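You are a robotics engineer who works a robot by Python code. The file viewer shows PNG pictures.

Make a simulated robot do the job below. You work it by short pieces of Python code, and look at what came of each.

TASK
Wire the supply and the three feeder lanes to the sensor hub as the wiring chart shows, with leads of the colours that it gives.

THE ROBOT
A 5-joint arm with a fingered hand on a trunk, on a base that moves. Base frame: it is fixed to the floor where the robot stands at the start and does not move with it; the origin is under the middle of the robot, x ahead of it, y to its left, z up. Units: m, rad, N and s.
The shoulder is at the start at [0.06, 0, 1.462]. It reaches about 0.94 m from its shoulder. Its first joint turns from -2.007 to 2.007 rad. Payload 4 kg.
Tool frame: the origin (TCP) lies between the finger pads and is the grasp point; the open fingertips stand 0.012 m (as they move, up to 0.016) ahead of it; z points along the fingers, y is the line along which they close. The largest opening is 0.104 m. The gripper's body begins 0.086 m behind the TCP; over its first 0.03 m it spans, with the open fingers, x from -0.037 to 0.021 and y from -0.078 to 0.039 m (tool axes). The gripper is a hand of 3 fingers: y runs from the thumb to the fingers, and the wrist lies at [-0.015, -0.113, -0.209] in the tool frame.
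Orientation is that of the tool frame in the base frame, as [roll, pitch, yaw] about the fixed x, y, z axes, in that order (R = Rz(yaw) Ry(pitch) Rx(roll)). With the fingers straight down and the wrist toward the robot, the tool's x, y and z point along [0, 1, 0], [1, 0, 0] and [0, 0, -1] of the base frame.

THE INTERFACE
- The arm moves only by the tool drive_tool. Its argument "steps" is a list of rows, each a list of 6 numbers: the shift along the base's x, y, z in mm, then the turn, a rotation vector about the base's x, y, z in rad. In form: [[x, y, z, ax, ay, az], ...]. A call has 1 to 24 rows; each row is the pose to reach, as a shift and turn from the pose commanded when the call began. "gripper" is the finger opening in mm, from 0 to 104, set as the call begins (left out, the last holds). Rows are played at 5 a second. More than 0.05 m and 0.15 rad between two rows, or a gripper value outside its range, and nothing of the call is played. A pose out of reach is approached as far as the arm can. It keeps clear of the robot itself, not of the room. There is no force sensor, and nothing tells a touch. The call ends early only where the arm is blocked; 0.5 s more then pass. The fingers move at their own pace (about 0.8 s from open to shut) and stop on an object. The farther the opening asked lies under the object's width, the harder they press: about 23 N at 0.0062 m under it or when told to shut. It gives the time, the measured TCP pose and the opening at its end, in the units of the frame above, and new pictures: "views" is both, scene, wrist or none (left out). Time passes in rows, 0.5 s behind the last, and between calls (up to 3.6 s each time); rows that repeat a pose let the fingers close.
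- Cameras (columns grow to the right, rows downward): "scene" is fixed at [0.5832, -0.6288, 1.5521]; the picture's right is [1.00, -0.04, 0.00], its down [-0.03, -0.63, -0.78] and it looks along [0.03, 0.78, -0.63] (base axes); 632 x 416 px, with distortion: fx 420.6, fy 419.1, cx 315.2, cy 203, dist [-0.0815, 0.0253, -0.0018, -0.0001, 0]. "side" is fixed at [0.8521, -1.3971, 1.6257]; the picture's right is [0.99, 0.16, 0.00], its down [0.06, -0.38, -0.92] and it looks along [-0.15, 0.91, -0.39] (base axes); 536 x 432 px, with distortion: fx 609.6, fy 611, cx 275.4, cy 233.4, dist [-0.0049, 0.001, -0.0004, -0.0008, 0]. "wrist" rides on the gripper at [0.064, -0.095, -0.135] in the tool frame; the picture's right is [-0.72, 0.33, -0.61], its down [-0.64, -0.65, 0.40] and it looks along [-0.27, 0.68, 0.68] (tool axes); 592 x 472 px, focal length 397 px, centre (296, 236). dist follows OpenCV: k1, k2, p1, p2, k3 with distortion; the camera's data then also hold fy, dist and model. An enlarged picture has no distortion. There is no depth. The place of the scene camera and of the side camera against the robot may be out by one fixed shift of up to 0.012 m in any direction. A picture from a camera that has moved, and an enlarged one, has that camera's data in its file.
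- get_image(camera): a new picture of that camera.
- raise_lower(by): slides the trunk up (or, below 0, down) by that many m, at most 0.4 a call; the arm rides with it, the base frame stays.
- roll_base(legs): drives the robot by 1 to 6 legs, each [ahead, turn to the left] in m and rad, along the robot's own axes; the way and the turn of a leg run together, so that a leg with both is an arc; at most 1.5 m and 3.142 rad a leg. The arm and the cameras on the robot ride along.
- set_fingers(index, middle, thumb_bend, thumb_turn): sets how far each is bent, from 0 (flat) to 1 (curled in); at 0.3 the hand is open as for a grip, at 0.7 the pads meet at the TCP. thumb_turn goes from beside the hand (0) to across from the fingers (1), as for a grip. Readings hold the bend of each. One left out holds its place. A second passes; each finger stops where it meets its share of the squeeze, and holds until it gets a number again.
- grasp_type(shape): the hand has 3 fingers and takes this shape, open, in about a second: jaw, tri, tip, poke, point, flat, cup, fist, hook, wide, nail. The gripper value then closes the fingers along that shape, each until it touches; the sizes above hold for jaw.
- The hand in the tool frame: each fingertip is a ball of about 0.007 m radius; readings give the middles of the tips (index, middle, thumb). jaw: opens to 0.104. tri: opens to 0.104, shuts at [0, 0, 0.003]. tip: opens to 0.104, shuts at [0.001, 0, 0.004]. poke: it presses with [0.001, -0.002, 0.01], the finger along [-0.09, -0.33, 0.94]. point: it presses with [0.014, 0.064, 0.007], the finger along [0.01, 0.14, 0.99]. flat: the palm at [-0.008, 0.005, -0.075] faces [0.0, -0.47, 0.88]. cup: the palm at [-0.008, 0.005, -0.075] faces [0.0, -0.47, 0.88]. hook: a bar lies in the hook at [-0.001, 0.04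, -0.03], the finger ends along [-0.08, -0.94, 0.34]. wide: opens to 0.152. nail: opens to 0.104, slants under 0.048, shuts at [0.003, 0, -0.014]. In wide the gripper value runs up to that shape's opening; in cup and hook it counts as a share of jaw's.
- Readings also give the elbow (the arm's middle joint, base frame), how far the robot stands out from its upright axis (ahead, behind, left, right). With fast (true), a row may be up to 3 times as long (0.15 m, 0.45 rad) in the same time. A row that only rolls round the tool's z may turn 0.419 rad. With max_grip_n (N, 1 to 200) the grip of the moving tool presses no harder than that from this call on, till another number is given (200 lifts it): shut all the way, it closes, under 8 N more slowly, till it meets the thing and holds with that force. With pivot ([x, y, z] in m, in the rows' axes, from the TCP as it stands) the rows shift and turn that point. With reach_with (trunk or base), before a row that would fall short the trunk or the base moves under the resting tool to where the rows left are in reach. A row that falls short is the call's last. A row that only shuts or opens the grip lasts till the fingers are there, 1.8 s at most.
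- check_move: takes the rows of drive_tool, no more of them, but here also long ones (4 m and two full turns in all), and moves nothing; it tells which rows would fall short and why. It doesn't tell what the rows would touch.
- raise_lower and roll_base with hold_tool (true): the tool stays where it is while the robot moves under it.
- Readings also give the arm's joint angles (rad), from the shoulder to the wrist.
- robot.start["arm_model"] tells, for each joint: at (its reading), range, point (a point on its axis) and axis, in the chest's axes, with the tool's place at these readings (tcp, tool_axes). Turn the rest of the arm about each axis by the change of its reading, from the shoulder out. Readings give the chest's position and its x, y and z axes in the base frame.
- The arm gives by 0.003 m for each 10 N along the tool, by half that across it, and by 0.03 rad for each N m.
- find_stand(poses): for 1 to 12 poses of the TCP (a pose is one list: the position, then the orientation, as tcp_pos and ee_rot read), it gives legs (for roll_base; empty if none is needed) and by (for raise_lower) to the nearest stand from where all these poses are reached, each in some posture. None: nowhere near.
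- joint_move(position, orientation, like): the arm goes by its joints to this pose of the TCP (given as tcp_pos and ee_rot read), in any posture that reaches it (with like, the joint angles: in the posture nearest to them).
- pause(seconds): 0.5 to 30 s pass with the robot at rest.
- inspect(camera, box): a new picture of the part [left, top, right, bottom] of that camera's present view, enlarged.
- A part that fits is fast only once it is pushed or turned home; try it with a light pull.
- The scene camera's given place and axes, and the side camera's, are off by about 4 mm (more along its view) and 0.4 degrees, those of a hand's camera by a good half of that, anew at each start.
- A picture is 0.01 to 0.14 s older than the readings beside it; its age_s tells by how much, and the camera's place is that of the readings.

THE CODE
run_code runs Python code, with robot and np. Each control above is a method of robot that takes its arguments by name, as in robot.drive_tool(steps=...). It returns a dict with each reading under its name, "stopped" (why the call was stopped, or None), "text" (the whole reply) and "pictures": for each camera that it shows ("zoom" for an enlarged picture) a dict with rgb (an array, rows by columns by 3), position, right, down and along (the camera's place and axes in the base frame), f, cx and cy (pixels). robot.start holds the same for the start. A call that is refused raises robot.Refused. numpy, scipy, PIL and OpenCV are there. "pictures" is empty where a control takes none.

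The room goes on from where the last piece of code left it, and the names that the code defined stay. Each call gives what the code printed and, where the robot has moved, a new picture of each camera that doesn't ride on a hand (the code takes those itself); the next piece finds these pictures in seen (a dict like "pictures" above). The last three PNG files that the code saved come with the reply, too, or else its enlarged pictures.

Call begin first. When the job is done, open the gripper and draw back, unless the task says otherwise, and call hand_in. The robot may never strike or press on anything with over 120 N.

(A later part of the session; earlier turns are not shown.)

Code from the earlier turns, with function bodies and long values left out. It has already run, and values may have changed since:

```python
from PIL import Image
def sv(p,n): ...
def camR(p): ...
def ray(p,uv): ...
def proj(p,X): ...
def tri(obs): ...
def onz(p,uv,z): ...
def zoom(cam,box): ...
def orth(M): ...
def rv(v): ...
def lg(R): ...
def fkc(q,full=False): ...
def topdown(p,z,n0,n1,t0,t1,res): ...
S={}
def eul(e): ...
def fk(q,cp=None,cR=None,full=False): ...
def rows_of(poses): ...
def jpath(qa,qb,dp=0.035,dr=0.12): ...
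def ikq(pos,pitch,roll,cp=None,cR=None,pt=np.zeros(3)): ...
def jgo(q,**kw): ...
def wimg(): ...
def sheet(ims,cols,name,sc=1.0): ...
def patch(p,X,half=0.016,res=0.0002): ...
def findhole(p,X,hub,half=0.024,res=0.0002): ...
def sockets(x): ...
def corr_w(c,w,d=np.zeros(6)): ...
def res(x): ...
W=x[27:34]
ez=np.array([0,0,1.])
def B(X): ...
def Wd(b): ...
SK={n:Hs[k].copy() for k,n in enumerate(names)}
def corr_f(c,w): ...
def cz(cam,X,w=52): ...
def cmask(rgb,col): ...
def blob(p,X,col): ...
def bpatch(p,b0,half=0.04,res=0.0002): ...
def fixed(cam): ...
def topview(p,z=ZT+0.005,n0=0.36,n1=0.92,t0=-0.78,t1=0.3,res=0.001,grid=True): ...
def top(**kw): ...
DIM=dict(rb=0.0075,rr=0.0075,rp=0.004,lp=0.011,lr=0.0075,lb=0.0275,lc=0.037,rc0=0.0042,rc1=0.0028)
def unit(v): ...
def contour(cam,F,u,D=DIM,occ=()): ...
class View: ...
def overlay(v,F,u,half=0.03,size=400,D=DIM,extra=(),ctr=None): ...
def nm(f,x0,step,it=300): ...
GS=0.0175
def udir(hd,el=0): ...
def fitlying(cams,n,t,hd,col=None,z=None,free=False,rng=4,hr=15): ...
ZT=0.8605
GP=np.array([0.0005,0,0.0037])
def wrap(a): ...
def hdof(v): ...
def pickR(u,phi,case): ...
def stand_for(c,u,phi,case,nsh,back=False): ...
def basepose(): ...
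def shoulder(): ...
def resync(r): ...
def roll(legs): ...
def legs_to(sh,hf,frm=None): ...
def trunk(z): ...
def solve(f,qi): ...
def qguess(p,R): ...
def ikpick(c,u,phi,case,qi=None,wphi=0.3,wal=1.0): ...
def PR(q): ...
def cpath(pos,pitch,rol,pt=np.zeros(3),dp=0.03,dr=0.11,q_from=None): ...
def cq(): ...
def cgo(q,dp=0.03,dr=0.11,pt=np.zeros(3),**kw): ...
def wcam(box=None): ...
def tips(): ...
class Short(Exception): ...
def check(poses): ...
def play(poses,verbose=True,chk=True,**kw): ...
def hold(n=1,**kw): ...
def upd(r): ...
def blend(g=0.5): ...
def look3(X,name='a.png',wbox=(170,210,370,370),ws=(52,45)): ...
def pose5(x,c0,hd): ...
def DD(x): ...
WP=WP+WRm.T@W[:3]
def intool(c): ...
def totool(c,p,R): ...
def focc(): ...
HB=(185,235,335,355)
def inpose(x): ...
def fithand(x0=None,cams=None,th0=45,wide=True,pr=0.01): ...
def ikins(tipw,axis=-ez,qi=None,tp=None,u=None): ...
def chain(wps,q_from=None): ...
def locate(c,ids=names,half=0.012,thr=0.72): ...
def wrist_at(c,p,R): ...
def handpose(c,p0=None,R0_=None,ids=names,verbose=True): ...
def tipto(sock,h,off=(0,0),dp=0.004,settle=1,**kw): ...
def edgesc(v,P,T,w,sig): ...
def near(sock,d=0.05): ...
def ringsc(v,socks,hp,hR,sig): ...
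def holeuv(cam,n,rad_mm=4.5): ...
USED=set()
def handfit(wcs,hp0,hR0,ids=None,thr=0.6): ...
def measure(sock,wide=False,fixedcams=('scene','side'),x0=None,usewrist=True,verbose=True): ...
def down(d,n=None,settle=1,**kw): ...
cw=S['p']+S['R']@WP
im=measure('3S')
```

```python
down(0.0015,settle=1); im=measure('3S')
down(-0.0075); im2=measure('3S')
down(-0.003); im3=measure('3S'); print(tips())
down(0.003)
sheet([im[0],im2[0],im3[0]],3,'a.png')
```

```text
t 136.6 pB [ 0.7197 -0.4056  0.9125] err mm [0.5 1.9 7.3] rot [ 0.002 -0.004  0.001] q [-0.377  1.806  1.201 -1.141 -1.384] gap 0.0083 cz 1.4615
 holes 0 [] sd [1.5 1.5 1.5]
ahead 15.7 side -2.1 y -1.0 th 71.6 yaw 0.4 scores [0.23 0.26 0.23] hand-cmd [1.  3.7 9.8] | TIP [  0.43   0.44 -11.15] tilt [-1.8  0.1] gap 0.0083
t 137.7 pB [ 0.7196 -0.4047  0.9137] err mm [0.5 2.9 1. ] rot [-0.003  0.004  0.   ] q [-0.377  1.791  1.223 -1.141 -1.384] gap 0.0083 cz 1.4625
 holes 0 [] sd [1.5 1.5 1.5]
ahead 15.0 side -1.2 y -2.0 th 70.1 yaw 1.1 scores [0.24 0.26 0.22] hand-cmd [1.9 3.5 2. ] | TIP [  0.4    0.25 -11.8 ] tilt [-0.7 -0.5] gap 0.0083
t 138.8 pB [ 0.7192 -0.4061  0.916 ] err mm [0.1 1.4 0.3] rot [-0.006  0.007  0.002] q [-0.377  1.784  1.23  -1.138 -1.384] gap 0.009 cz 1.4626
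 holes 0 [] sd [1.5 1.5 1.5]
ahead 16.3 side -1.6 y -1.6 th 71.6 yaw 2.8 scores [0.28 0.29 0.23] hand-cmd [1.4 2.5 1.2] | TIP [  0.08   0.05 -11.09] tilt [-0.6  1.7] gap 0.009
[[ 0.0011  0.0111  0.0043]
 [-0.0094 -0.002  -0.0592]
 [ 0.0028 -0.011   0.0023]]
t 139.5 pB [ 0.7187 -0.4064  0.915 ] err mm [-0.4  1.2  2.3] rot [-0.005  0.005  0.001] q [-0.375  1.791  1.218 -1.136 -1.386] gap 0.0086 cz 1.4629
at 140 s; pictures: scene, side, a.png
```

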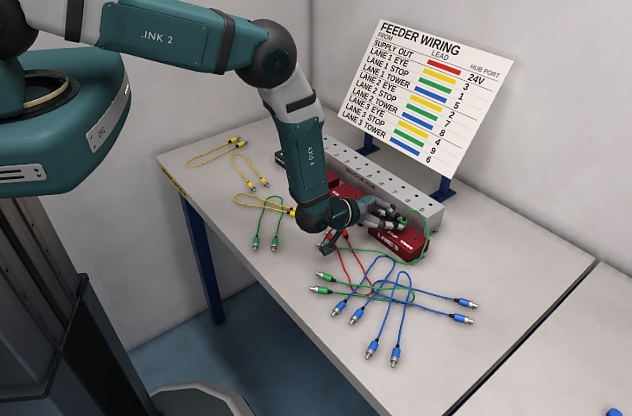

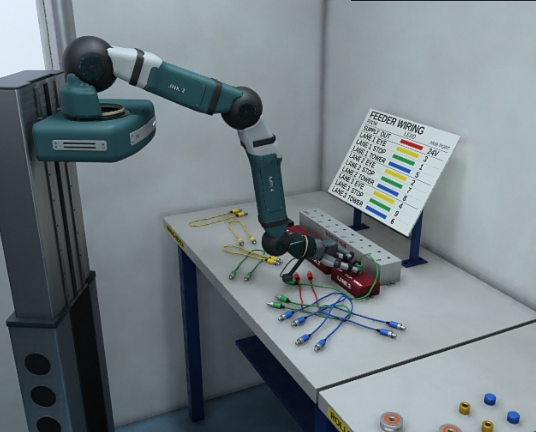

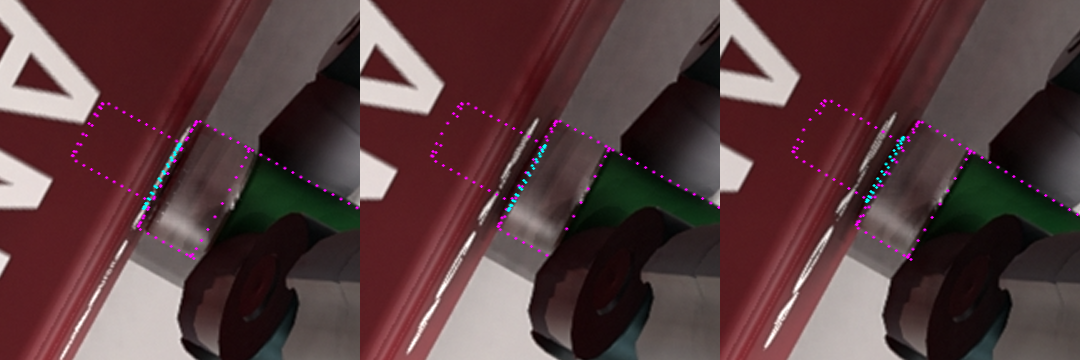

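```python
def shift(d,dp=0.02,**kw):
    pi_,ro_=PR(cq()); return play(cpath(S['pc']+np.asarray(d),pi_,ro_,dp=dp),**kw)
hold(2,gripper=28); print(tips())
zt=S['Rc'][:,2]; shift(-0.035*zt+[0,0,0.012],dp=0.012); USED.add('3S')
shift(Wd([-0.03,0.03,0.10]),dp=0.03)
q,ok=ikq(Wd([0.55,-0.05,1.15]),2.5,0); assert ok; cgo(q); blend()
Image.fromarray(top()).save('a.png'); sheet([cz('side',SK['3S'],60)['rgb'],cz('scene',SK['3S'],60)['rgb']],2,'b.png')
```

```text
[[-0.0007  0.0219  0.0037]
 [-0.0079 -0.0044 -0.0491]
 [-0.0007 -0.0217  0.0026]]
t 142.3 pB [ 0.6969 -0.3804  0.9365] err mm [-0.2  2.7 -0.1] rot [-0.001  0.008  0.002] q [-0.414  1.698  1.415 -1.241 -1.379] gap 0.0304 cz 1.462
t 143.6 pB [ 0.6651 -0.3506  1.0354] err mm [-2.   2.6 -1.2] rot [-0.002  0.008  0.003] q [-0.461  1.4    1.836 -1.363 -1.379] gap 0.0304 cz 1.462
t 146.5 pB [ 0.5506 -0.0499  1.1531] err mm [0.6 0.1 3.1] rot [-0.002 -0.001  0.002] q [-0.979  0.719  2.138 -0.356 -0.002] gap 0.0304 cz 1.462
at 147 s; pictures: scene, side, a.png, b.png
```

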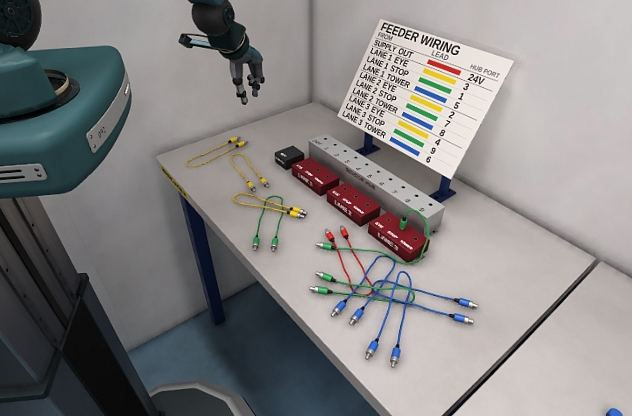

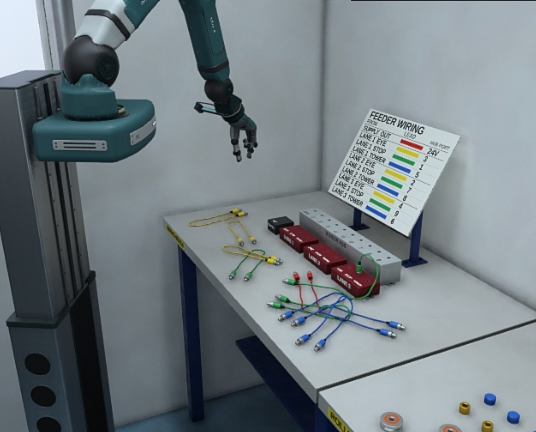

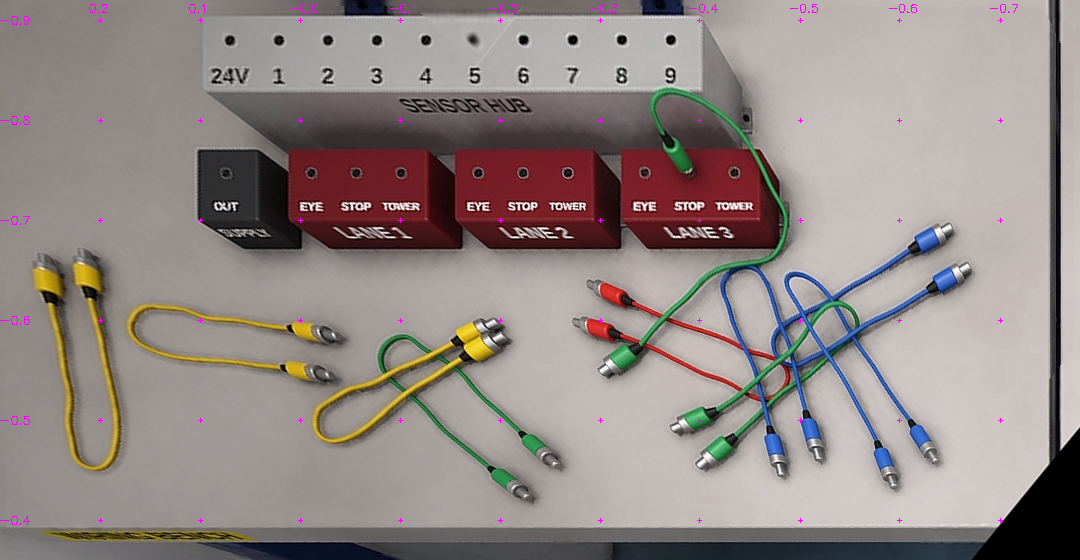

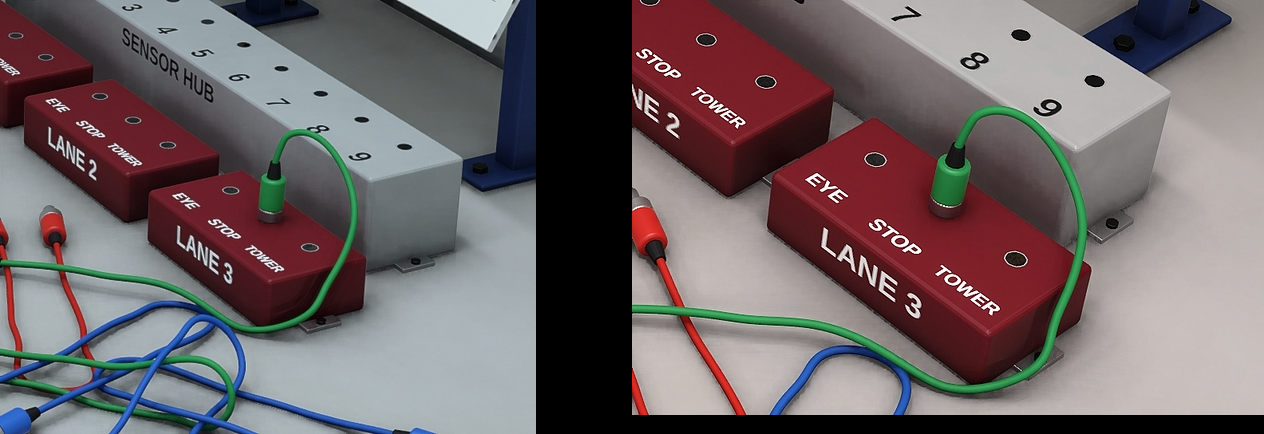

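```python
def findplug(n,t,hd,col,cams=None,free=False,hr=15):
    X=Wd([n,t,ZT+0.0075]); cs=[cz(c,X) for c in ('scene','side')] if cams is None else cams
    return fitlying(cs,n,t,hd,col,free=free,hr=hr)
c,u,im=findplug(0.56,-0.322,130,'g'); sheet(im,3,'a.png')
roll(legs_to([0.11,-0.46],-30)); S['bias']=np.zeros(3)
for hd,ph in ((hdof(u),-20),(100,0),(80,20),(65,45)):
    q,info=ikpick(c,udir(hd),ph,'A',wphi=0.02); print(hd,q,info)
```

```text
plug centre [ 0.5647 -0.3229  0.868 ] hd 124.1 el 0.0 score 0.49
base [ 0.0584 -0.4339] hd -29.5 shoulder [ 0.1091 -0.4623  1.4623]
124.12485371661975 [-0.8094  1.5418  1.6551 -0.7365 -0.3787] {'poserr': 0.0, 'hderr': 0.0, 'alpha': 0.0, 'phi': -13.5}
100 [-0.77    1.5397  1.6496 -0.696   0.1027] {'poserr': 0.0, 'hderr': 0.0, 'alpha': -0.0, 'phi': 3.6}
80 [-0.7434  1.5823  1.6658 -0.8201  0.5151] {'poserr': 0.0, 'hderr': -0.0, 'alpha': 0.0, 'phi': 18.8}
65 [-0.7295  1.6795  1.6529 -1.0501  0.8634] {'poserr': 0.0, 'hderr': -0.0, 'alpha': 0.0, 'phi': 35.2}
at 153 s; pictures: scene, side, a.png
```

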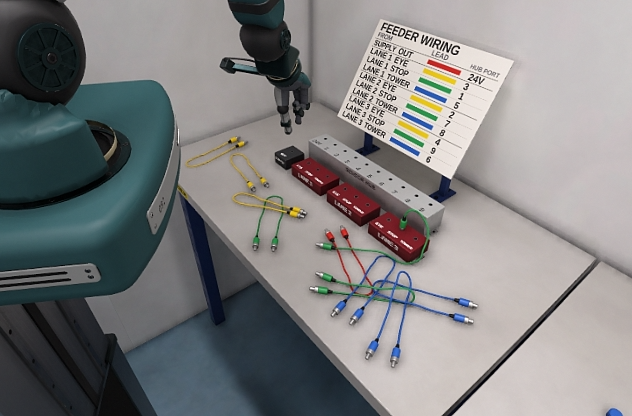

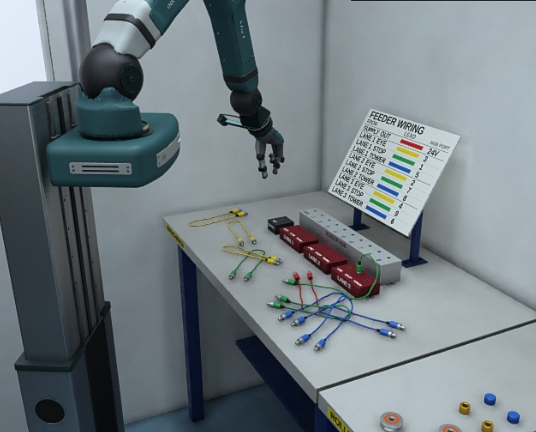

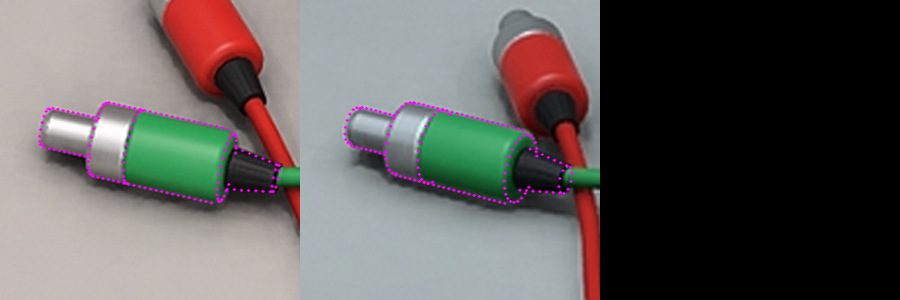

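```python
def wzoom_at(X,half=60):
    c=proj(wrist_at(dict(rgb=None,f=397.3*(1+W[6]),cx=296,cy=236),S['p'],S['R']),X); h=half*0.8; c=np.clip(c,[half,h],[591-half,471-h])
    return wcam([c[0]-half,c[1]-h,c[0]+half,c[1]+h])
def relfit(c,u,rng=4):
    """plug on the bench as the wrist camera sees it, in the frame of the commanded pose"""
    hR=rv(0.5*lg(S['R']@S['Rc'].T))@S['Rc']; cam=wrist_at(wzoom_at(c,75),S['pc']+[0,0,S.get('bias',np.zeros(3))[2]],hR)
    v=View(cam,c,[(S['pc']+hR@a,r) for a,r in focc()]); hd=hdof(u); el=np.degrees(np.arcsin(u[2]))
    def pose(x): uu=udir(hd+x[2]*3,el); return c+Wd([x[0],x[1],0])*1e-3+GS*uu,uu
    f=lambda x,sig:-v.score(*pose(x),sig)+0.001*(x@x)
    g=[np.array([a,b,k]) for a in np.arange(-rng,rng+.1,1.33) for b in np.arange(-rng,rng+.1,1.33) for k in (-2,0,2)]
    best=[nm(lambda x:f(x,0.35),g[i],[.6]*3,120) for i in np.argsort([f(x,0.7) for x in g])[:3]]
    x,fv=min(best,key=lambda b:b[1]); F,uu=pose(x); print(' wrist sees offset',np.round(x*[1,1,3],1),'score %.2f'%-fv)
    return F-GS*uu,uu,-fv,overlay(v,F,uu,size=360)
def pickq(c,u,phi,case,dz=0,qi=None,wphi=0.02,wal=1.0):
    q,info=ikpick(c+[0,0,dz]-[0,0,S.get('bias',np.zeros(3))[2]],u,phi,case,qi=qi,wphi=wphi,wal=wal); assert info['poserr']<0.3 and abs(info['hderr'])<3,(q,info); return q,info
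def approach(c,u,phi,case='A',op=26,hov=0.06,wphi=0.02,via=True,low=0.016,stop=False):
    q,info=pickq(c,u,phi,case,hov,wphi=wphi); print(info)
    if via:
        p,R=fk(q); play(cpath(np.r_[p[:2],max(min(S['pc'][2],p[2]+0.12),p[2]+0.05)],*PR(q)),gripper=op,verbose=False); blend()
    cgo(q,gripper=op,verbose=False); blend(0.6)
    q,info=pickq(c,u,phi,case,low,qi=q,wphi=wphi); cgo(q,dp=0.015,verbose=False); blend(0.3)
    c2,u2,sc_,im=relfit(c,u)
    if sc_>0.2: c,u=c2,u2
    if stop: return c,u,im
    q,info=pickq(c,u,phi,case,0.0003,qi=q,wphi=wphi); cgo(q,dp=0.005); print(info,'gap',S['gap'])
    return c,u,im
c,u,im=approach(c,u,-15,op=24)
c2,u2,sc_,im2=relfit(c,u); sheet([im,im2,cz('side',c,45)['rgb'][36:396]],3,'a.png'); print(tips())
```

```text
{'poserr': 0.0, 'hderr': 0.0, 'alpha': 0.0, 'phi': -13.5}
 wrist sees offset [-2.1 -2.5 -0.4] score 0.46
t 158.3 pB [ 0.5633 -0.325   0.8726] err mm [0.9 0.1 0.6] rot [ 0.002 -0.001 -0.001] q [-0.806  1.539  1.662 -0.744 -0.374] gap 0.0254 cz 1.4625
{'poserr': 0.0, 'hderr': 0.0, 'alpha': 0.0, 'phi': -13.3} gap 0.0254
 wrist sees offset [0.4 0.7 5.1] score 0.61
[[ 0.0011  0.0199  0.0041]
 [-0.009  -0.0041 -0.0472]
 [-0.0002 -0.0192  0.0028]]
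at 158 s; pictures: scene, side, a.png
```

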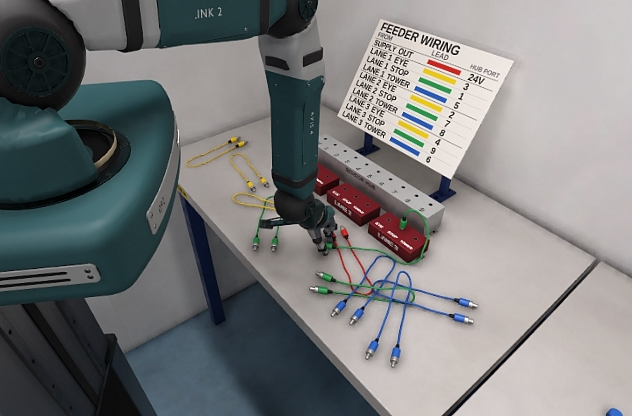

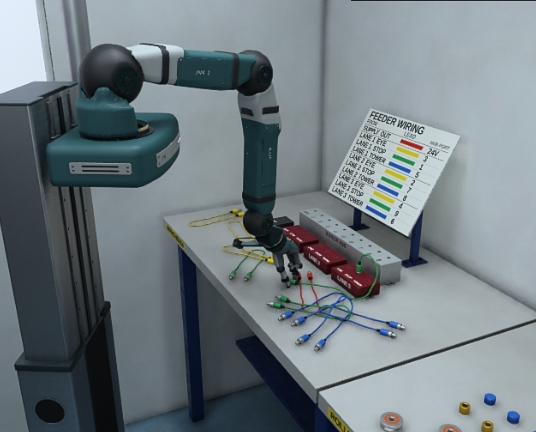

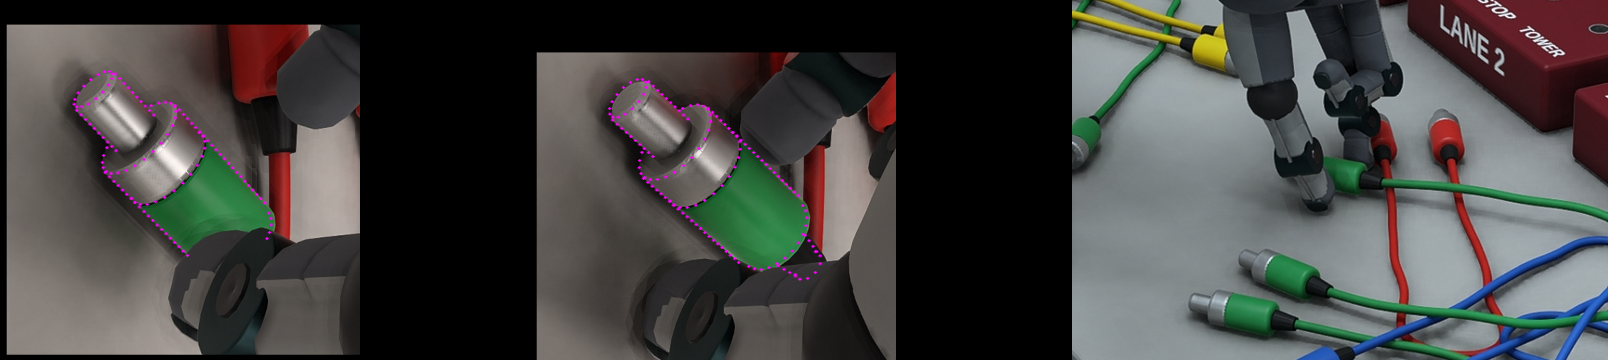

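```python
def turnstep(c0,hd0,c1,hd1,case='A',F=4,op=21,dz=0.0008):
    q=cq(); P=[]; n=max(2,int(np.ceil(max(abs(hd1-hd0)/4.0,np.linalg.norm(c1-c0)/0.012))))
    for k in range(1,n+1):
        s=k/n; pr_=P[-1][1] if P else S['Rc']; uu=udir(hd0+(hd1-hd0)*s); ph=np.degrees(np.arctan2(pr_[:,2]@uu,-pr_[2,2]))
        q,info=pickq(c0+(c1-c0)*s,uu,ph,case,dz,qi=q); P.append(fk(q))
    PP=[];prev=(S['pc'],S['Rc'])
    for p,R in P:
        m=int(np.linalg.norm(lg(R@prev[1].T))/0.13)+1
        for j in range(1,m+1): PP.append((prev[0]+(p-prev[0])*j/m,rv(lg(R@prev[1].T)*j/m)@prev[1]))
        prev=(p,R)
    ok,t=check(PP); assert ok,t
    hold(3,gripper=0,max_grip_n=F); g=S['gap']; play(PP,verbose=False); g2=S['gap']; hold(2,gripper=op); print('turned to',hd1,info,'gap',g,g2,S['gap']); return info
hd=hdof(u); c1=Wd([0.545,-0.33,0.868]); 
turnstep(c,hd,c1,102); c2,u2,sc_,ima=relfit(c1,udir(102))
c3=Wd([0.535,-0.335,0.868]); turnstep(c1,102,c3,80); c2,u2,sc_,imb=relfit(c3,udir(80))
sheet([ima,imb,cz('side',c3,45)['rgb'][36:396]],3,'a.png'); print(tips())
```

```text
turned to 102 {'poserr': 0.0, 'hderr': 0.0, 'alpha': -0.0, 'phi': 2.0} gap 0.0158 0.0152 0.0206
 wrist sees offset [-2.4 -3.3  8.8] score 0.16
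turned to 80 {'poserr': 0.0, 'hderr': 0.0, 'alpha': -0.0, 'phi': 18.3} gap 0.0114 0.0111 0.0231
 wrist sees offset [ 1.6  1.3 10.2] score 0.12
[[ 0.0015  0.0175  0.0035]
 [-0.0089 -0.003  -0.0548]
 [-0.0005 -0.0172  0.0021]]
at 167 s; pictures: scene, side, a.png
```

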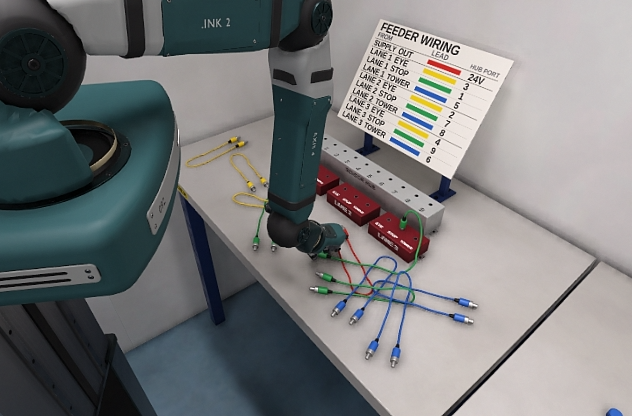

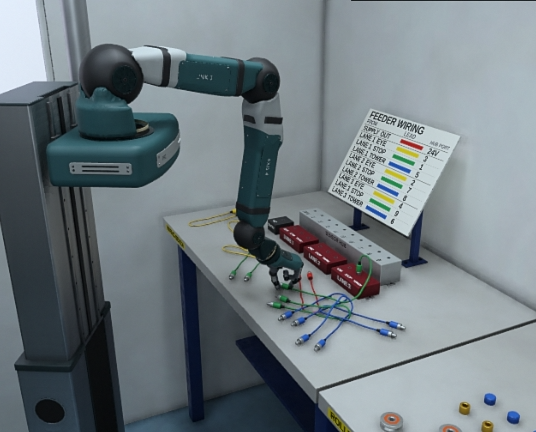

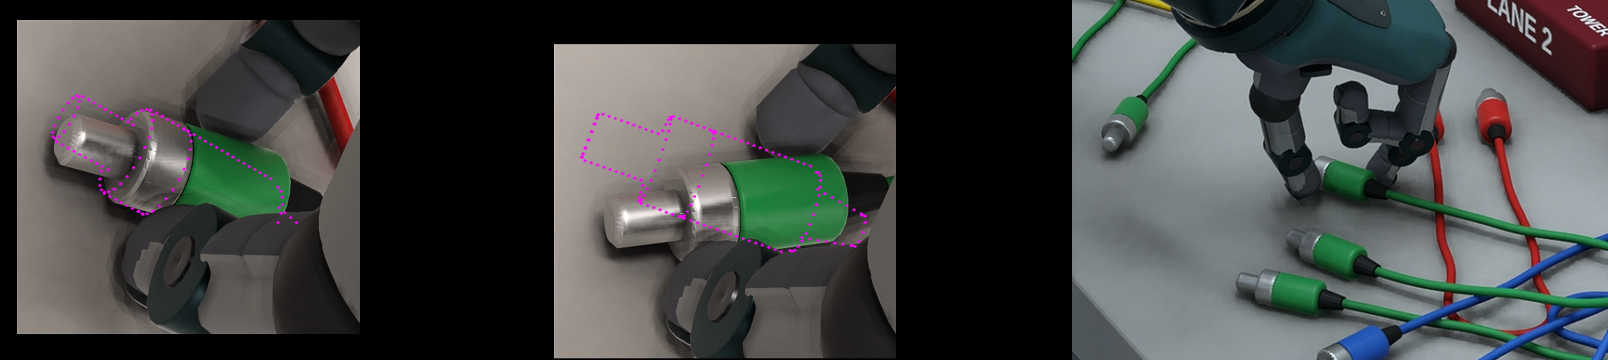

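```python
hold(2,gripper=30); shift([0,0,0.03]); blend()
q,info=pickq(c3,udir(118),-10,'A',0.035); cgo(q); blend()
X=c3+Wd([0.002,-0.007,0])
c,u,im=fitlying([wzoom_at(X,80),cz('side',X),cz('scene',X)],*B(X)[:2],118,None,rng=6); sheet(im,3,'a.png')
```

```text
t 169.4 pB [ 0.5352 -0.3376  0.9019] err mm [ 0.5 -1.  -0.3] rot [ 0.004 -0.001 -0.004] q [-0.733  1.496  1.847 -0.913  0.504] gap 0.0304 cz 1.4618
t 171.3 pB [ 0.5352 -0.3353  0.9055] err mm [ 0.2 -0.4 -1.2] rot [-0.002 -0.     0.001] q [-0.792  1.436  1.841 -0.798 -0.267] gap 0.0304 cz 1.4618
plug centre [ 0.5385 -0.3381  0.868 ] hd 124.1 el 0.0 score 0.40
at 171 s; pictures: scene, side, a.png
```

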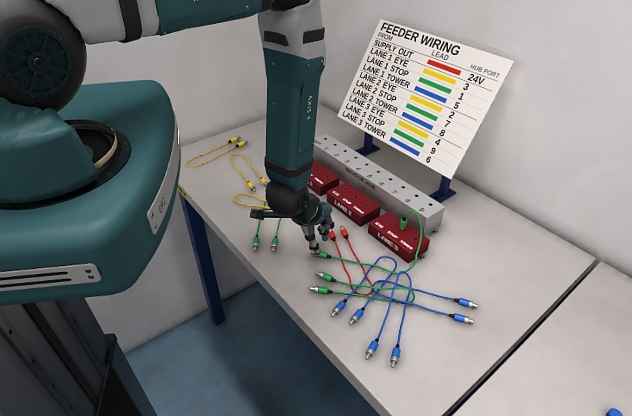

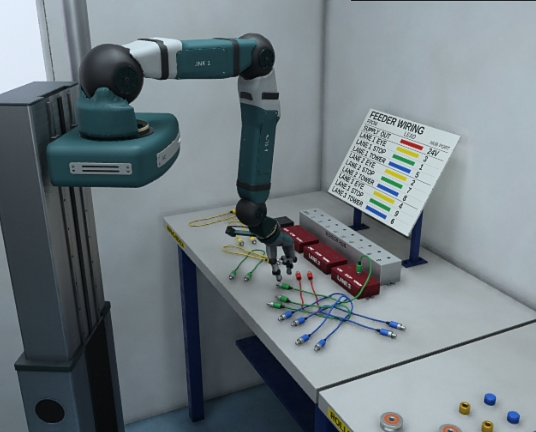

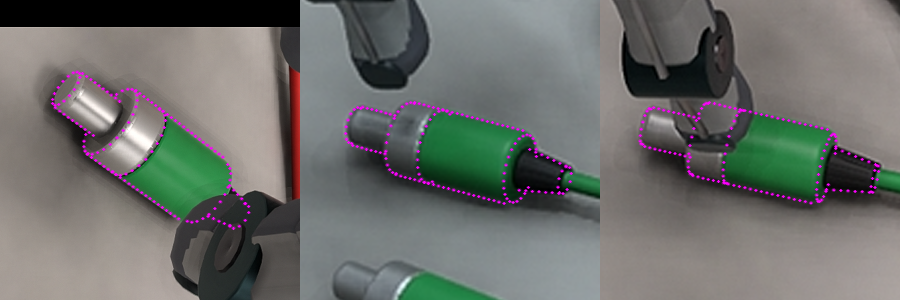

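```python
def ikphi(c,phi,case='A',qi=None):
    sg=1 if case=='A' else -1
    f=lambda p,R:np.r_[(p+R@GP-c)*1000,R[2,1]*100,(np.arctan2(sg*R[2,0],-R[2,2])-np.radians(phi))*100]
    q,e=solve(f,cq() if qi is None else qi); assert np.abs(e).max()<0.3,(q,e); return q
def curphi(case='A'): R=S['Rc']; return np.degrees(np.arctan2((1 if case=='A' else -1)*R[2,0],-R[2,2]))
def lean(c1,phi1,case='A',step=4.0,**kw):
    c0=S['pc']+S['Rc']@GP; p0=curphi(case); n=max(1,int(np.ceil(max(abs(phi1-p0)/step,np.linalg.norm(c1-c0)/0.012)))); q=cq(); P=[]
    for k in range(1,n+1): q=ikphi(c0+(c1-c0)*k/n,p0+(phi1-p0)*k/n,case,q); P.append(fk(q))
    return play(P,**kw)
def fithand(x0=None,cams=None,th0=45,wide=True,pr=0.01,thr=18):
    if cams is None: cams=[intool(wcam(HB))]
    oc=focc(); V=[View(c,np.zeros(3),oc) for c in cams]
    f=lambda x,sig:-sum(v.score(*inpose(x),sig) for v in V)+pr*(((x[2]+1.3)/1.0)**2+((x[4]-0.5)/2)**2*0.5+((x[1]+1.5)/3)**2*0.5)
    x0=np.array([16.5,-1.5,-1.3,th0/3,0.5]) if x0 is None else np.array(x0,float); st=[x0]
    if wide:
        g=[x0+np.array([a,b,0,c,0]) for a in (-4.5,-3,-1.5,0,1.5,3) for b in (-2.4,-1.2,0,1.2,2.4) for c in np.arange(-thr/3,thr/3+.1,1.5)]
        st=[g[i] for i in np.argsort([f(x,0.6) for x in g])[:4]]
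    best=[]
    for x in st:
        x,_=nm(lambda x:f(x,0.45),x,[.7,.7,.4,.8,.6],150); best.append(nm(lambda x:f(x,0.22),x,[.3,.3,.3,.4,.4],200))
    x,fv=min(best,key=lambda b:b[1]); F,u=inpose(x); S['hx']=x; S['F']=F; S['u']=u; S['tip']=F+u*DIM['lp']
    print('in hand: ahead %.1f side %.1f y %.1f theta %.1f yaw %.1f score %.2f'%(x[0],x[1],x[2],x[3]*3,x[4]*3,-fv),'gap',S['gap'])
    return [overlay(v,F,u,half=0.026,size=330) for v in V]
HB=(175,215,345,351)
c,u,im=approach(c,u,-15,op=26,via=False,hov=0.03)
hold(3,gripper=0,max_grip_n=8); ims=fithand(th0=90-curphi())
cc=c+[0,0,0.002]
for ph in (15,38,56):
    th=S['hx'][3]*3-(ph-curphi())*0.7; lean(cc,ph,verbose=False); print('phi',ph); ims+=fithand(th0=th)
sheet(ims,4,'a.png'); sv(cz('side',c,45),'b.png')
```

```text
{'poserr': 0.0, 'hderr': 0.0, 'alpha': 0.0, 'phi': -14.1}
 wrist sees offset [-2.  -1.3 -0.7] score 0.49
t 174.8 pB [ 0.5365 -0.3394  0.8728] err mm [ 0.3 -0.3  0.8] rot [-0.    -0.002  0.001] q [-0.794  1.538  1.749 -0.827 -0.386] gap 0.0244 cz 1.4619
{'poserr': 0.0, 'hderr': 0.0, 'alpha': 0.0, 'phi': -13.6} gap 0.0244
in hand: ahead 17.4 side -1.3 y -0.8 theta 101.7 yaw 1.0 score 0.46 gap 0.0052
phi 15
in hand: ahead 18.8 side -0.3 y -1.3 theta 90.1 yaw -6.2 score 0.37 gap 0.006
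phi 38
in hand: ahead 17.4 side 0.3 y -1.3 theta 69.3 yaw -5.2 score 0.44 gap 0.0061
phi 56
in hand: ahead 17.4 side 1.0 y -1.5 theta 51.3 yaw -5.2 score 0.43 gap 0.0059
at 181 s; pictures: scene, side, a.png, b.png
```

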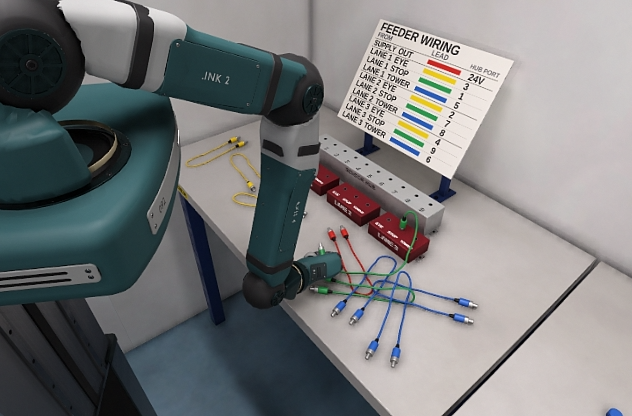

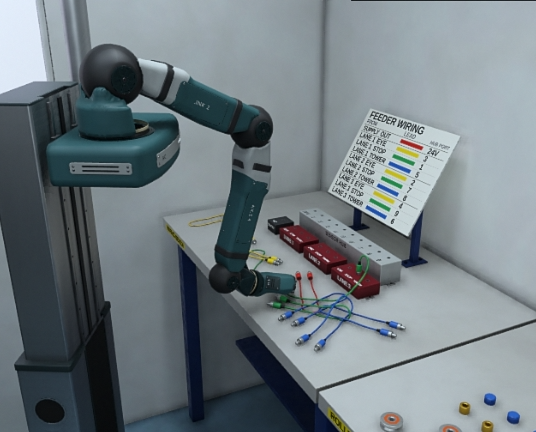

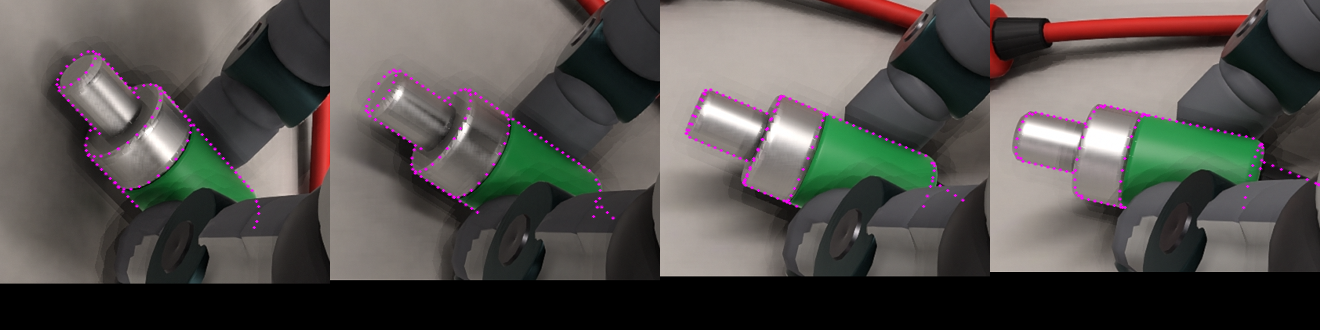

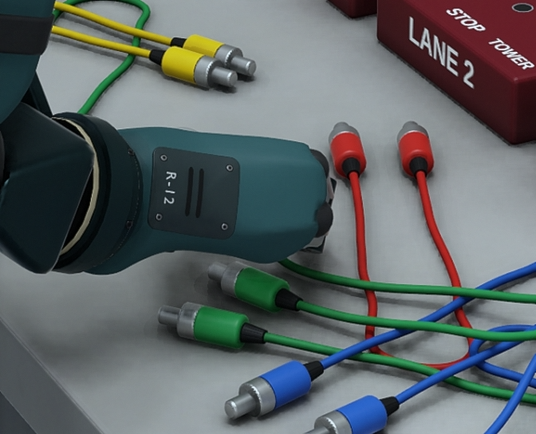

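```python
lean(c+[0,0,0.0012],62,verbose=False); hold(3,gripper=0,max_grip_n=30); ims=fithand(th0=44,thr=9); print(tips())
shift([0,0,0.04],dp=0.015,verbose=False)
qI=ikins(SK['9']+[0,0,0.04]); print(qI,PR(qI))
pi_,ro_=PR(cq()); pI,rI=PR(qI)
play(chain([([0.60,-0.39,1.02],2.1,0.4),([0.70,-0.43,1.06],2.1,-0.4),([0.79,-0.42,1.04],pI,rI)]),verbose=False); blend()
ims+=fithand(S['hx'],thr=9)
q=ikins(SK['9']+[0,0,0.012]); cgo(q,pt=S['tip'],dp=0.015); blend(); hold(1)
ims2=measure('9',wide=True); sheet(ims+ims2,5,'a.png',0.85)
```

```text
in hand: ahead 17.8 side 1.4 y -1.3 theta 47.7 yaw -6.1 score 0.43 gap 0.005
[[ 0.0009  0.0109  0.0054]
 [-0.0083 -0.0034 -0.0576]
 [ 0.0012 -0.0109  0.0026]]
[-0.6185  1.5005  1.231  -0.6707 -0.9868] (np.float64(2.0607448733939946), np.float64(-0.9867514669376224))
in hand: ahead 18.5 side 1.1 y -1.3 theta 54.6 yaw -3.3 score 0.48 gap 0.0061
t 190.6 pB [ 0.8166 -0.408   0.9691] err mm [-0.   1.1 -1.5] rot [-0.001  0.     0.002] q [-0.625  1.613  1.134 -0.731 -1.121] gap 0.0061 cz 1.4619
 holes 5 [('8', 0.98, 0.14), ('9', 0.9, 0.03), ('8', 0.98, 0.11), ('9', 0.91, 0.12)] sd [0.47 0.12 0.19]
ahead 18.7 side 0.5 y -1.0 th 55.6 yaw -4.2 scores [0.44 0.21 0.23] hand-cmd [0.7 1.9 1.3] | TIP [ 0.52  2.32 12.35] tilt [-1.4 -0. ] gap 0.0061
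at 191 s; pictures: scene, side, a.png
```

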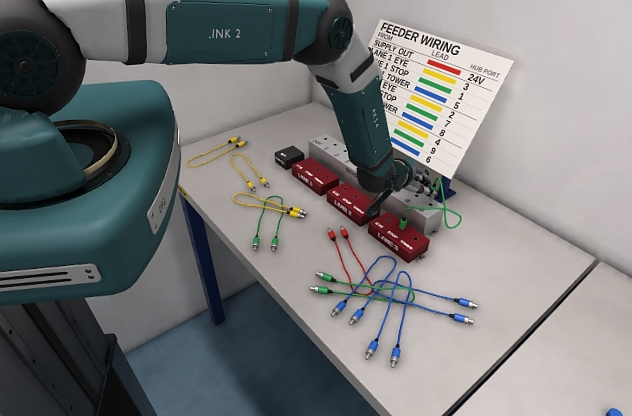

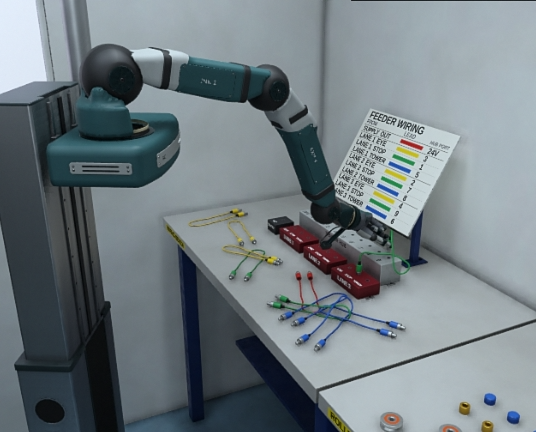

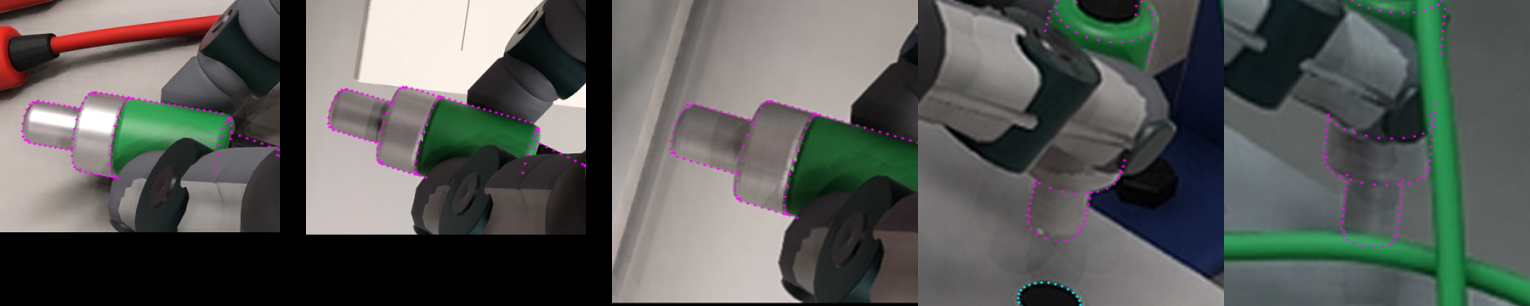

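```python
def align(sock,h=0.0025,n=4,tol=0.0006,**kw):
    for i in range(n):
        S['bias']=S['nb']; tipto(sock,h,verbose=False); im=measure(sock,**kw); e=B(S['tw']-SK[sock])
        if np.hypot(*e[:2])<tol and np.hypot(*B(S['uw'])[:2])<0.045 and e[2]>0.0005: return True,im
    return False,im
def push(sock,**kw):
    h=S['tw'][2]-SK[sock][2]; down(h+0.006,verbose=False); im=measure(sock,**kw); e=B(S['tw']-SK[sock])
    if e[2]>-0.0018 or np.hypot(*e[:2])>0.0015:
        print('NOT ENTERED'); down(-0.009); return False,im
    down(0.0135,settle=2,verbose=False); lag=S['p'][2]-S['pc'][2]; im=measure(sock,**kw); e=B(S['tw']-SK[sock]); print('lag %.1f'%(lag*1000)); tot=0
    while e[2]>-0.0106 and tot<0.0055:
        down(0.002,settle=2,verbose=False); tot+=0.002; lag=S['p'][2]-S['pc'][2]; im=measure(sock,**kw); e=B(S['tw']-SK[sock]); print('lag %.1f'%(lag*1000))
    down(-max(lag-0.0005,0.001),verbose=False)
    return e[2]<-0.0104,im
ok,im=align('9')
if ok:
    ok,im2=push('9'); im+=im2
print(ok); sheet(im,3,'a.png')
```

```text
holes 5 [('8', 0.96, 0.05), ('9', 0.82, 0.02), ('8', 0.95, 0.2), ('9', 0.81, 0.68)] sd [0.46 0.11 0.17]
ahead 18.7 side -0.2 y -0.5 th 55.9 yaw -4.5 scores [0.45 0.23 0.28] hand-cmd [0.9 1.4 2. ] | TIP [ 0.81 -0.52  3.26] tilt [-0.6 -0.1] gap 0.0061
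 holes 5 [('8', 0.95, 0.42), ('9', 0.74, 0.05), ('8', 0.94, 0.13), ('9', 0.73, 0.3)] sd [0.53 0.12 0.16]
ahead 18.4 side 0.1 y -0.7 th 55.4 yaw -5.2 scores [0.46 0.24 0.28] hand-cmd [1.8 1.5 1.3] | TIP [ 0.15 -0.44  2.1 ] tilt [ 0.  -0.9] gap 0.0067
 holes 5 [('8', 0.91, 0.09), ('7', 0.96, 0.36), ('8', 0.91, 0.44)] sd [0.39 0.19 0.3 ]
ahead 17.6 side 0.7 y -1.1 th 54.2 yaw -5.4 scores [0.38 0.21 0.23] hand-cmd [3.2 2.6 2.8] | TIP [ 2.15  0.19 -3.68] tilt [ 1.  -1.7] gap 0.0056
NOT ENTERED
t 195.6 pB [ 0.8147 -0.4105  0.9607] err mm [ 0.6 -0.1  0.6] rot [-0.     0.003  0.001] q [-0.623  1.655  1.101 -0.777 -1.122] gap 0.0057 cz 1.4618
False
at 196 s; pictures: scene, side, a.png
```

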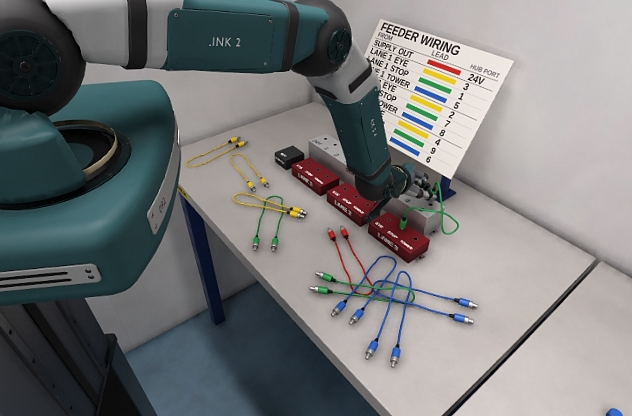

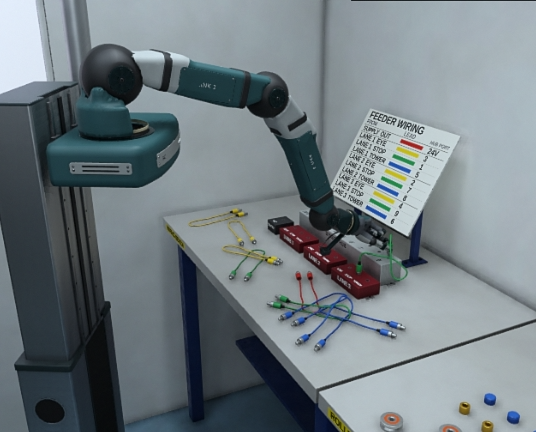

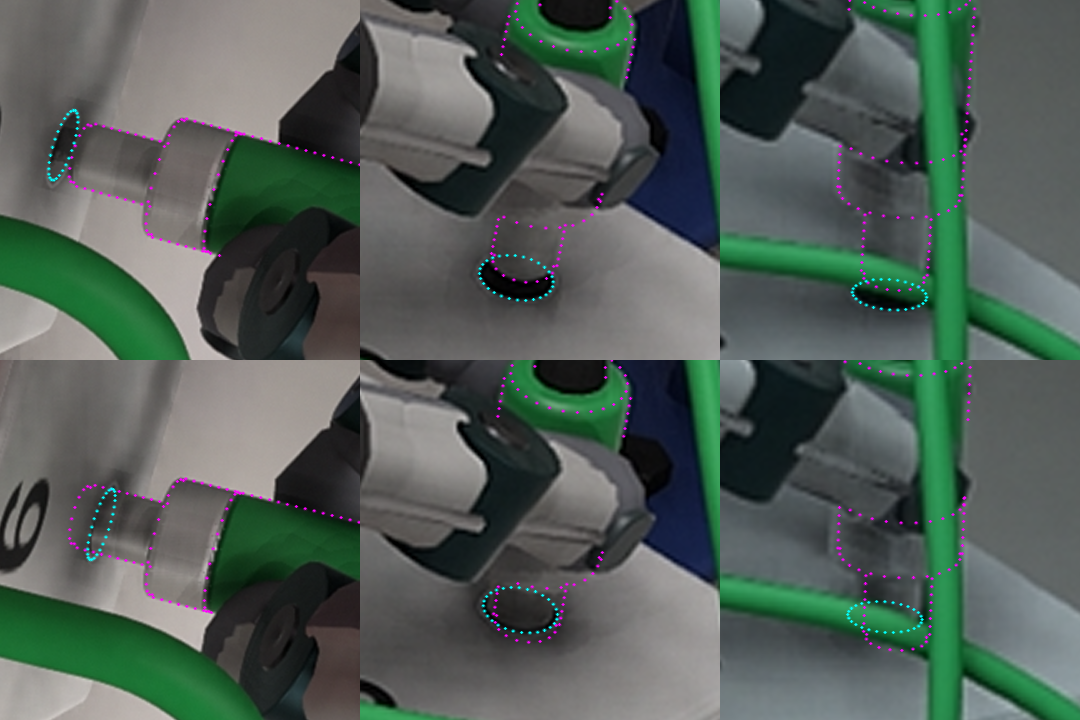

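```python
def push(sock,**kw):
    h=S['tw'][2]-SK[sock][2]; l0=S['p'][2]-S['pc'][2]; down(h+0.0065,verbose=False); im=measure(sock,**kw); e=B(S['tw']-SK[sock]); print('lag %.1f'%((S['p'][2]-S['pc'][2]-l0)*1000))
    if e[2]>-0.002 or np.hypot(*e[:2])>0.003:
        print('NOT ENTERED'); down(-0.0095); return False,im
    down(0.013,settle=2,verbose=False); lag=S['p'][2]-S['pc'][2]; im=measure(sock,**kw); e=B(S['tw']-SK[sock]); print('lag %.1f'%((lag-l0)*1000)); tot=0
    while e[2]>-0.0106 and tot<0.0035:
        down(0.002,settle=2,verbose=False); tot+=0.002; lag=S['p'][2]-S['pc'][2]; im=measure(sock,**kw); e=B(S['tw']-SK[sock]); print('lag %.1f'%((lag-l0)*1000))
    down(-max(lag-l0-0.001,0.001),verbose=False)
    return e[2]<-0.0104,im
im=measure('9',wide=True)
ok,im=align('9')
if ok:
    ok,im2=push('9'); im+=im2
print(ok); sheet(im,3,'a.png')
```

```text
holes 5 [('8', 0.96, 0.3), ('9', 0.78, 0.08), ('8', 0.96, 0.09), ('9', 0.81, 0.33)] sd [0.52 0.11 0.17]
ahead 17.5 side 0.6 y -1.0 th 56.2 yaw -3.5 scores [0.45 0.24 0.29] hand-cmd [2.  1.7 2.2] | TIP [0.7  0.75 3.48] tilt [0.5 1. ] gap 0.0057
 holes 6 [('8', 0.96, 0.33), ('9', 0.78, 0.05), ('8', 0.94, 0.08), ('9', 0.77, 0.35)] sd [0.36 0.1  0.13]
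ahead 17.6 side 0.6 y -1.0 th 56.0 yaw -3.5 scores [0.43 0.24 0.28] hand-cmd [2.6 1.8 1.6] | TIP [0.72 0.05 1.8 ] tilt [ 0.3 -0.3] gap 0.0057
 holes 5 [('8', 0.96, 0.22), ('9', 0.72, 0.64), ('8', 0.96, 0.28), ('9', 0.74, 0.18)] sd [0.45 0.17 0.2 ]
ahead 17.7 side 0.3 y -0.8 th 55.6 yaw -3.0 scores [0.42 0.23 0.28] hand-cmd [1.4 2.4 2.2] | TIP [-0.51  0.51  2.93] tilt [0.6 0.1] gap 0.0057
 holes 6 [('8', 0.96, 0.19), ('9', 0.78, 0.04), ('8', 0.95, 0.21), ('9', 0.77, 0.15)] sd [0.52 0.13 0.17]
ahead 17.6 side 0.5 y -0.9 th 56.0 yaw -3.4 scores [0.43 0.25 0.27] hand-cmd [2.  2.1 1.4] | TIP [ 0.15 -0.27  1.94] tilt [-0.4  0.2] gap 0.0057
 holes 5 [('8', 0.92, 0.23), ('6', 0.94, 0.88), ('8', 0.95, 0.1)] sd [0.27 0.14 0.21]
ahead 17.2 side 0.3 y -1.1 th 55.8 yaw -3.5 scores [0.35 0.22 0.25] hand-cmd [3.1 2.6 3.5] | TIP [ 0.73 -0.04 -3.47] tilt [-0.3 -0.1] gap 0.0056
lag 4.1
 holes 7 [('8', 0.78, 0.21), ('9', 0.71, 1.26), ('8', 0.83, 0.11), ('9', 0.67, 1.36)] sd [0.18 0.09 0.15]
ahead 17.0 side 0.5 y -1.2 th 57.0 yaw -3.2 scores [0.27 0.19 0.24] hand-cmd [3.5 3.  7.5] | TIP [  1.38   0.86 -11.21] tilt [-0.5  1. ] gap 0.0049
lag 7.0
True
at 202 s; pictures: scene, side, a.png
```

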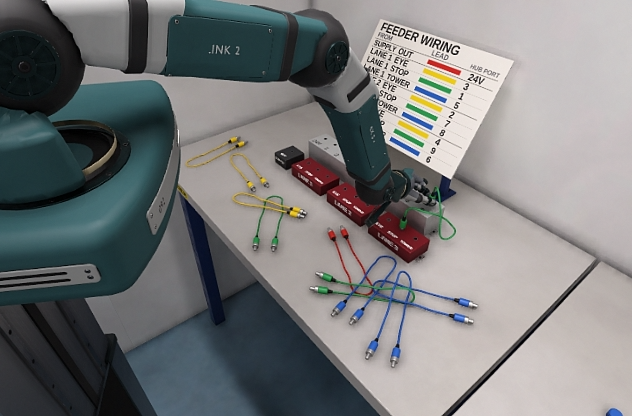

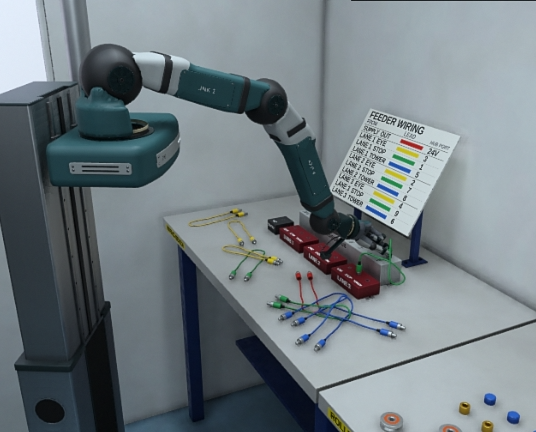

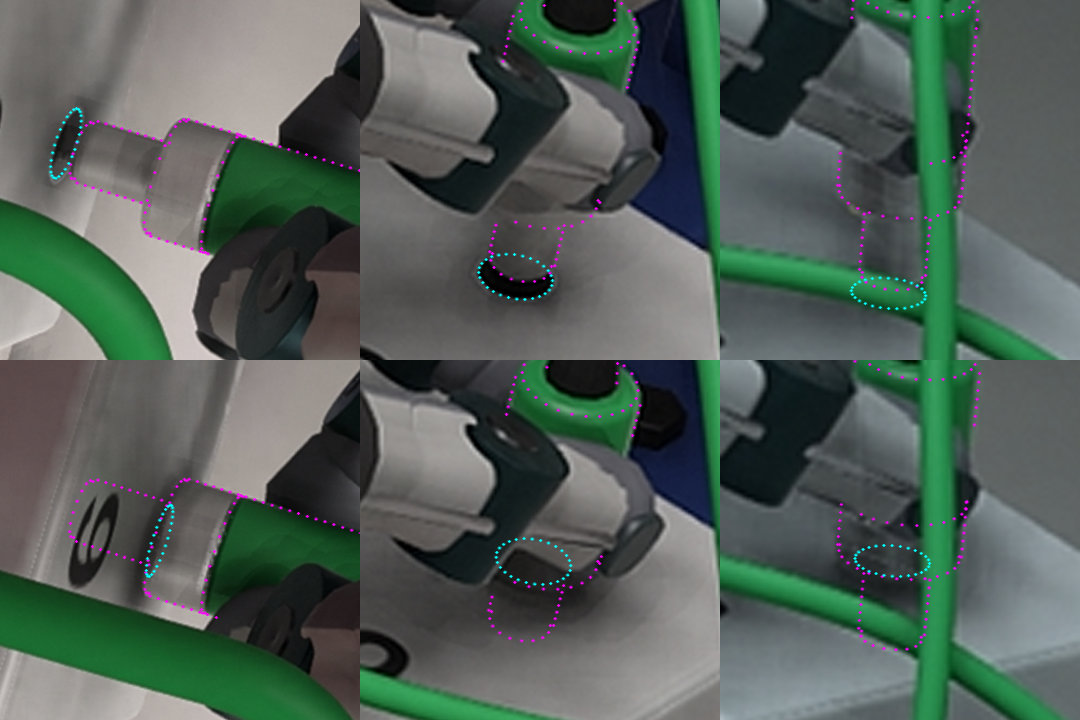

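```python
def release(sock,op=26,back=0.035,up=0.09,out=(-0.03,0.02)):
    hold(2,gripper=op); USED.add(sock); zt=S['Rc'][:,2]
    shift(-back*zt+[0,0,0.008],dp=0.012,verbose=False); shift(Wd([out[0],out[1],up]),dp=0.03,verbose=False)
def park(b=None,pitch=2.5):
    if b is None:
        sh=shoulder(); b=[sh[0]+0.36,sh[1]+0.36,1.17]
    q,ok=ikq(Wd(b),pitch,0); assert ok; cgo(q,verbose=False); blend(); S['bias']=S.get('bias',np.zeros(3))*0.5
def seated(sock,extra=(),size=300):
    X=SK[sock]; V=[View(c,X) for c in [cz('scene',X+[0,0,.015]),cz('side',X+[0,0,.015])]+list(extra)]
    def pose(x): u=unit(-ez+Wd([x[1],x[2],0])*0.05); return X+[0,0,x[0]*1e-3]+Wd([x[3],x[4],0])*1e-3,u
    D=dict(DIM,lp=0.0011); f=lambda x,s:-sum(v.score(*pose(x),s,D) for v in V)+0.06*(x[3]**2+x[4]**2)
    g=[np.array([a,b,c,0,0]) for a in (0,1.3,2.6,4,5.5) for b in (-1,0,1) for c in (-1,0,1)]
    x,fv=min([nm(lambda x:f(x,0.3),g[i],[.5,.5,.5,.2,.2],200) for i in np.argsort([f(x,0.5) for x in g])[:3]],key=lambda b:b[1])
    print(sock,'collar gap mm %.2f tilt %.1f %.1f score %.2f'%(x[0],np.degrees(x[1]*.05),np.degrees(x[2]*.05),-fv/len(V))); return [overlay(v,*pose(x),size=size,D=D,half=0.026) for v in V]
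release('9'); park()
sheet(seated('9')+seated('3S'),4,'b.png'); Image.fromarray(top()).save('a.png')
```

```text
9 collar gap mm -0.00 tilt -1.1 0.5 score 0.44
3S collar gap mm 0.83 tilt -0.1 2.4 score 0.40
at 209 s; pictures: scene, side, b.png, a.png
```

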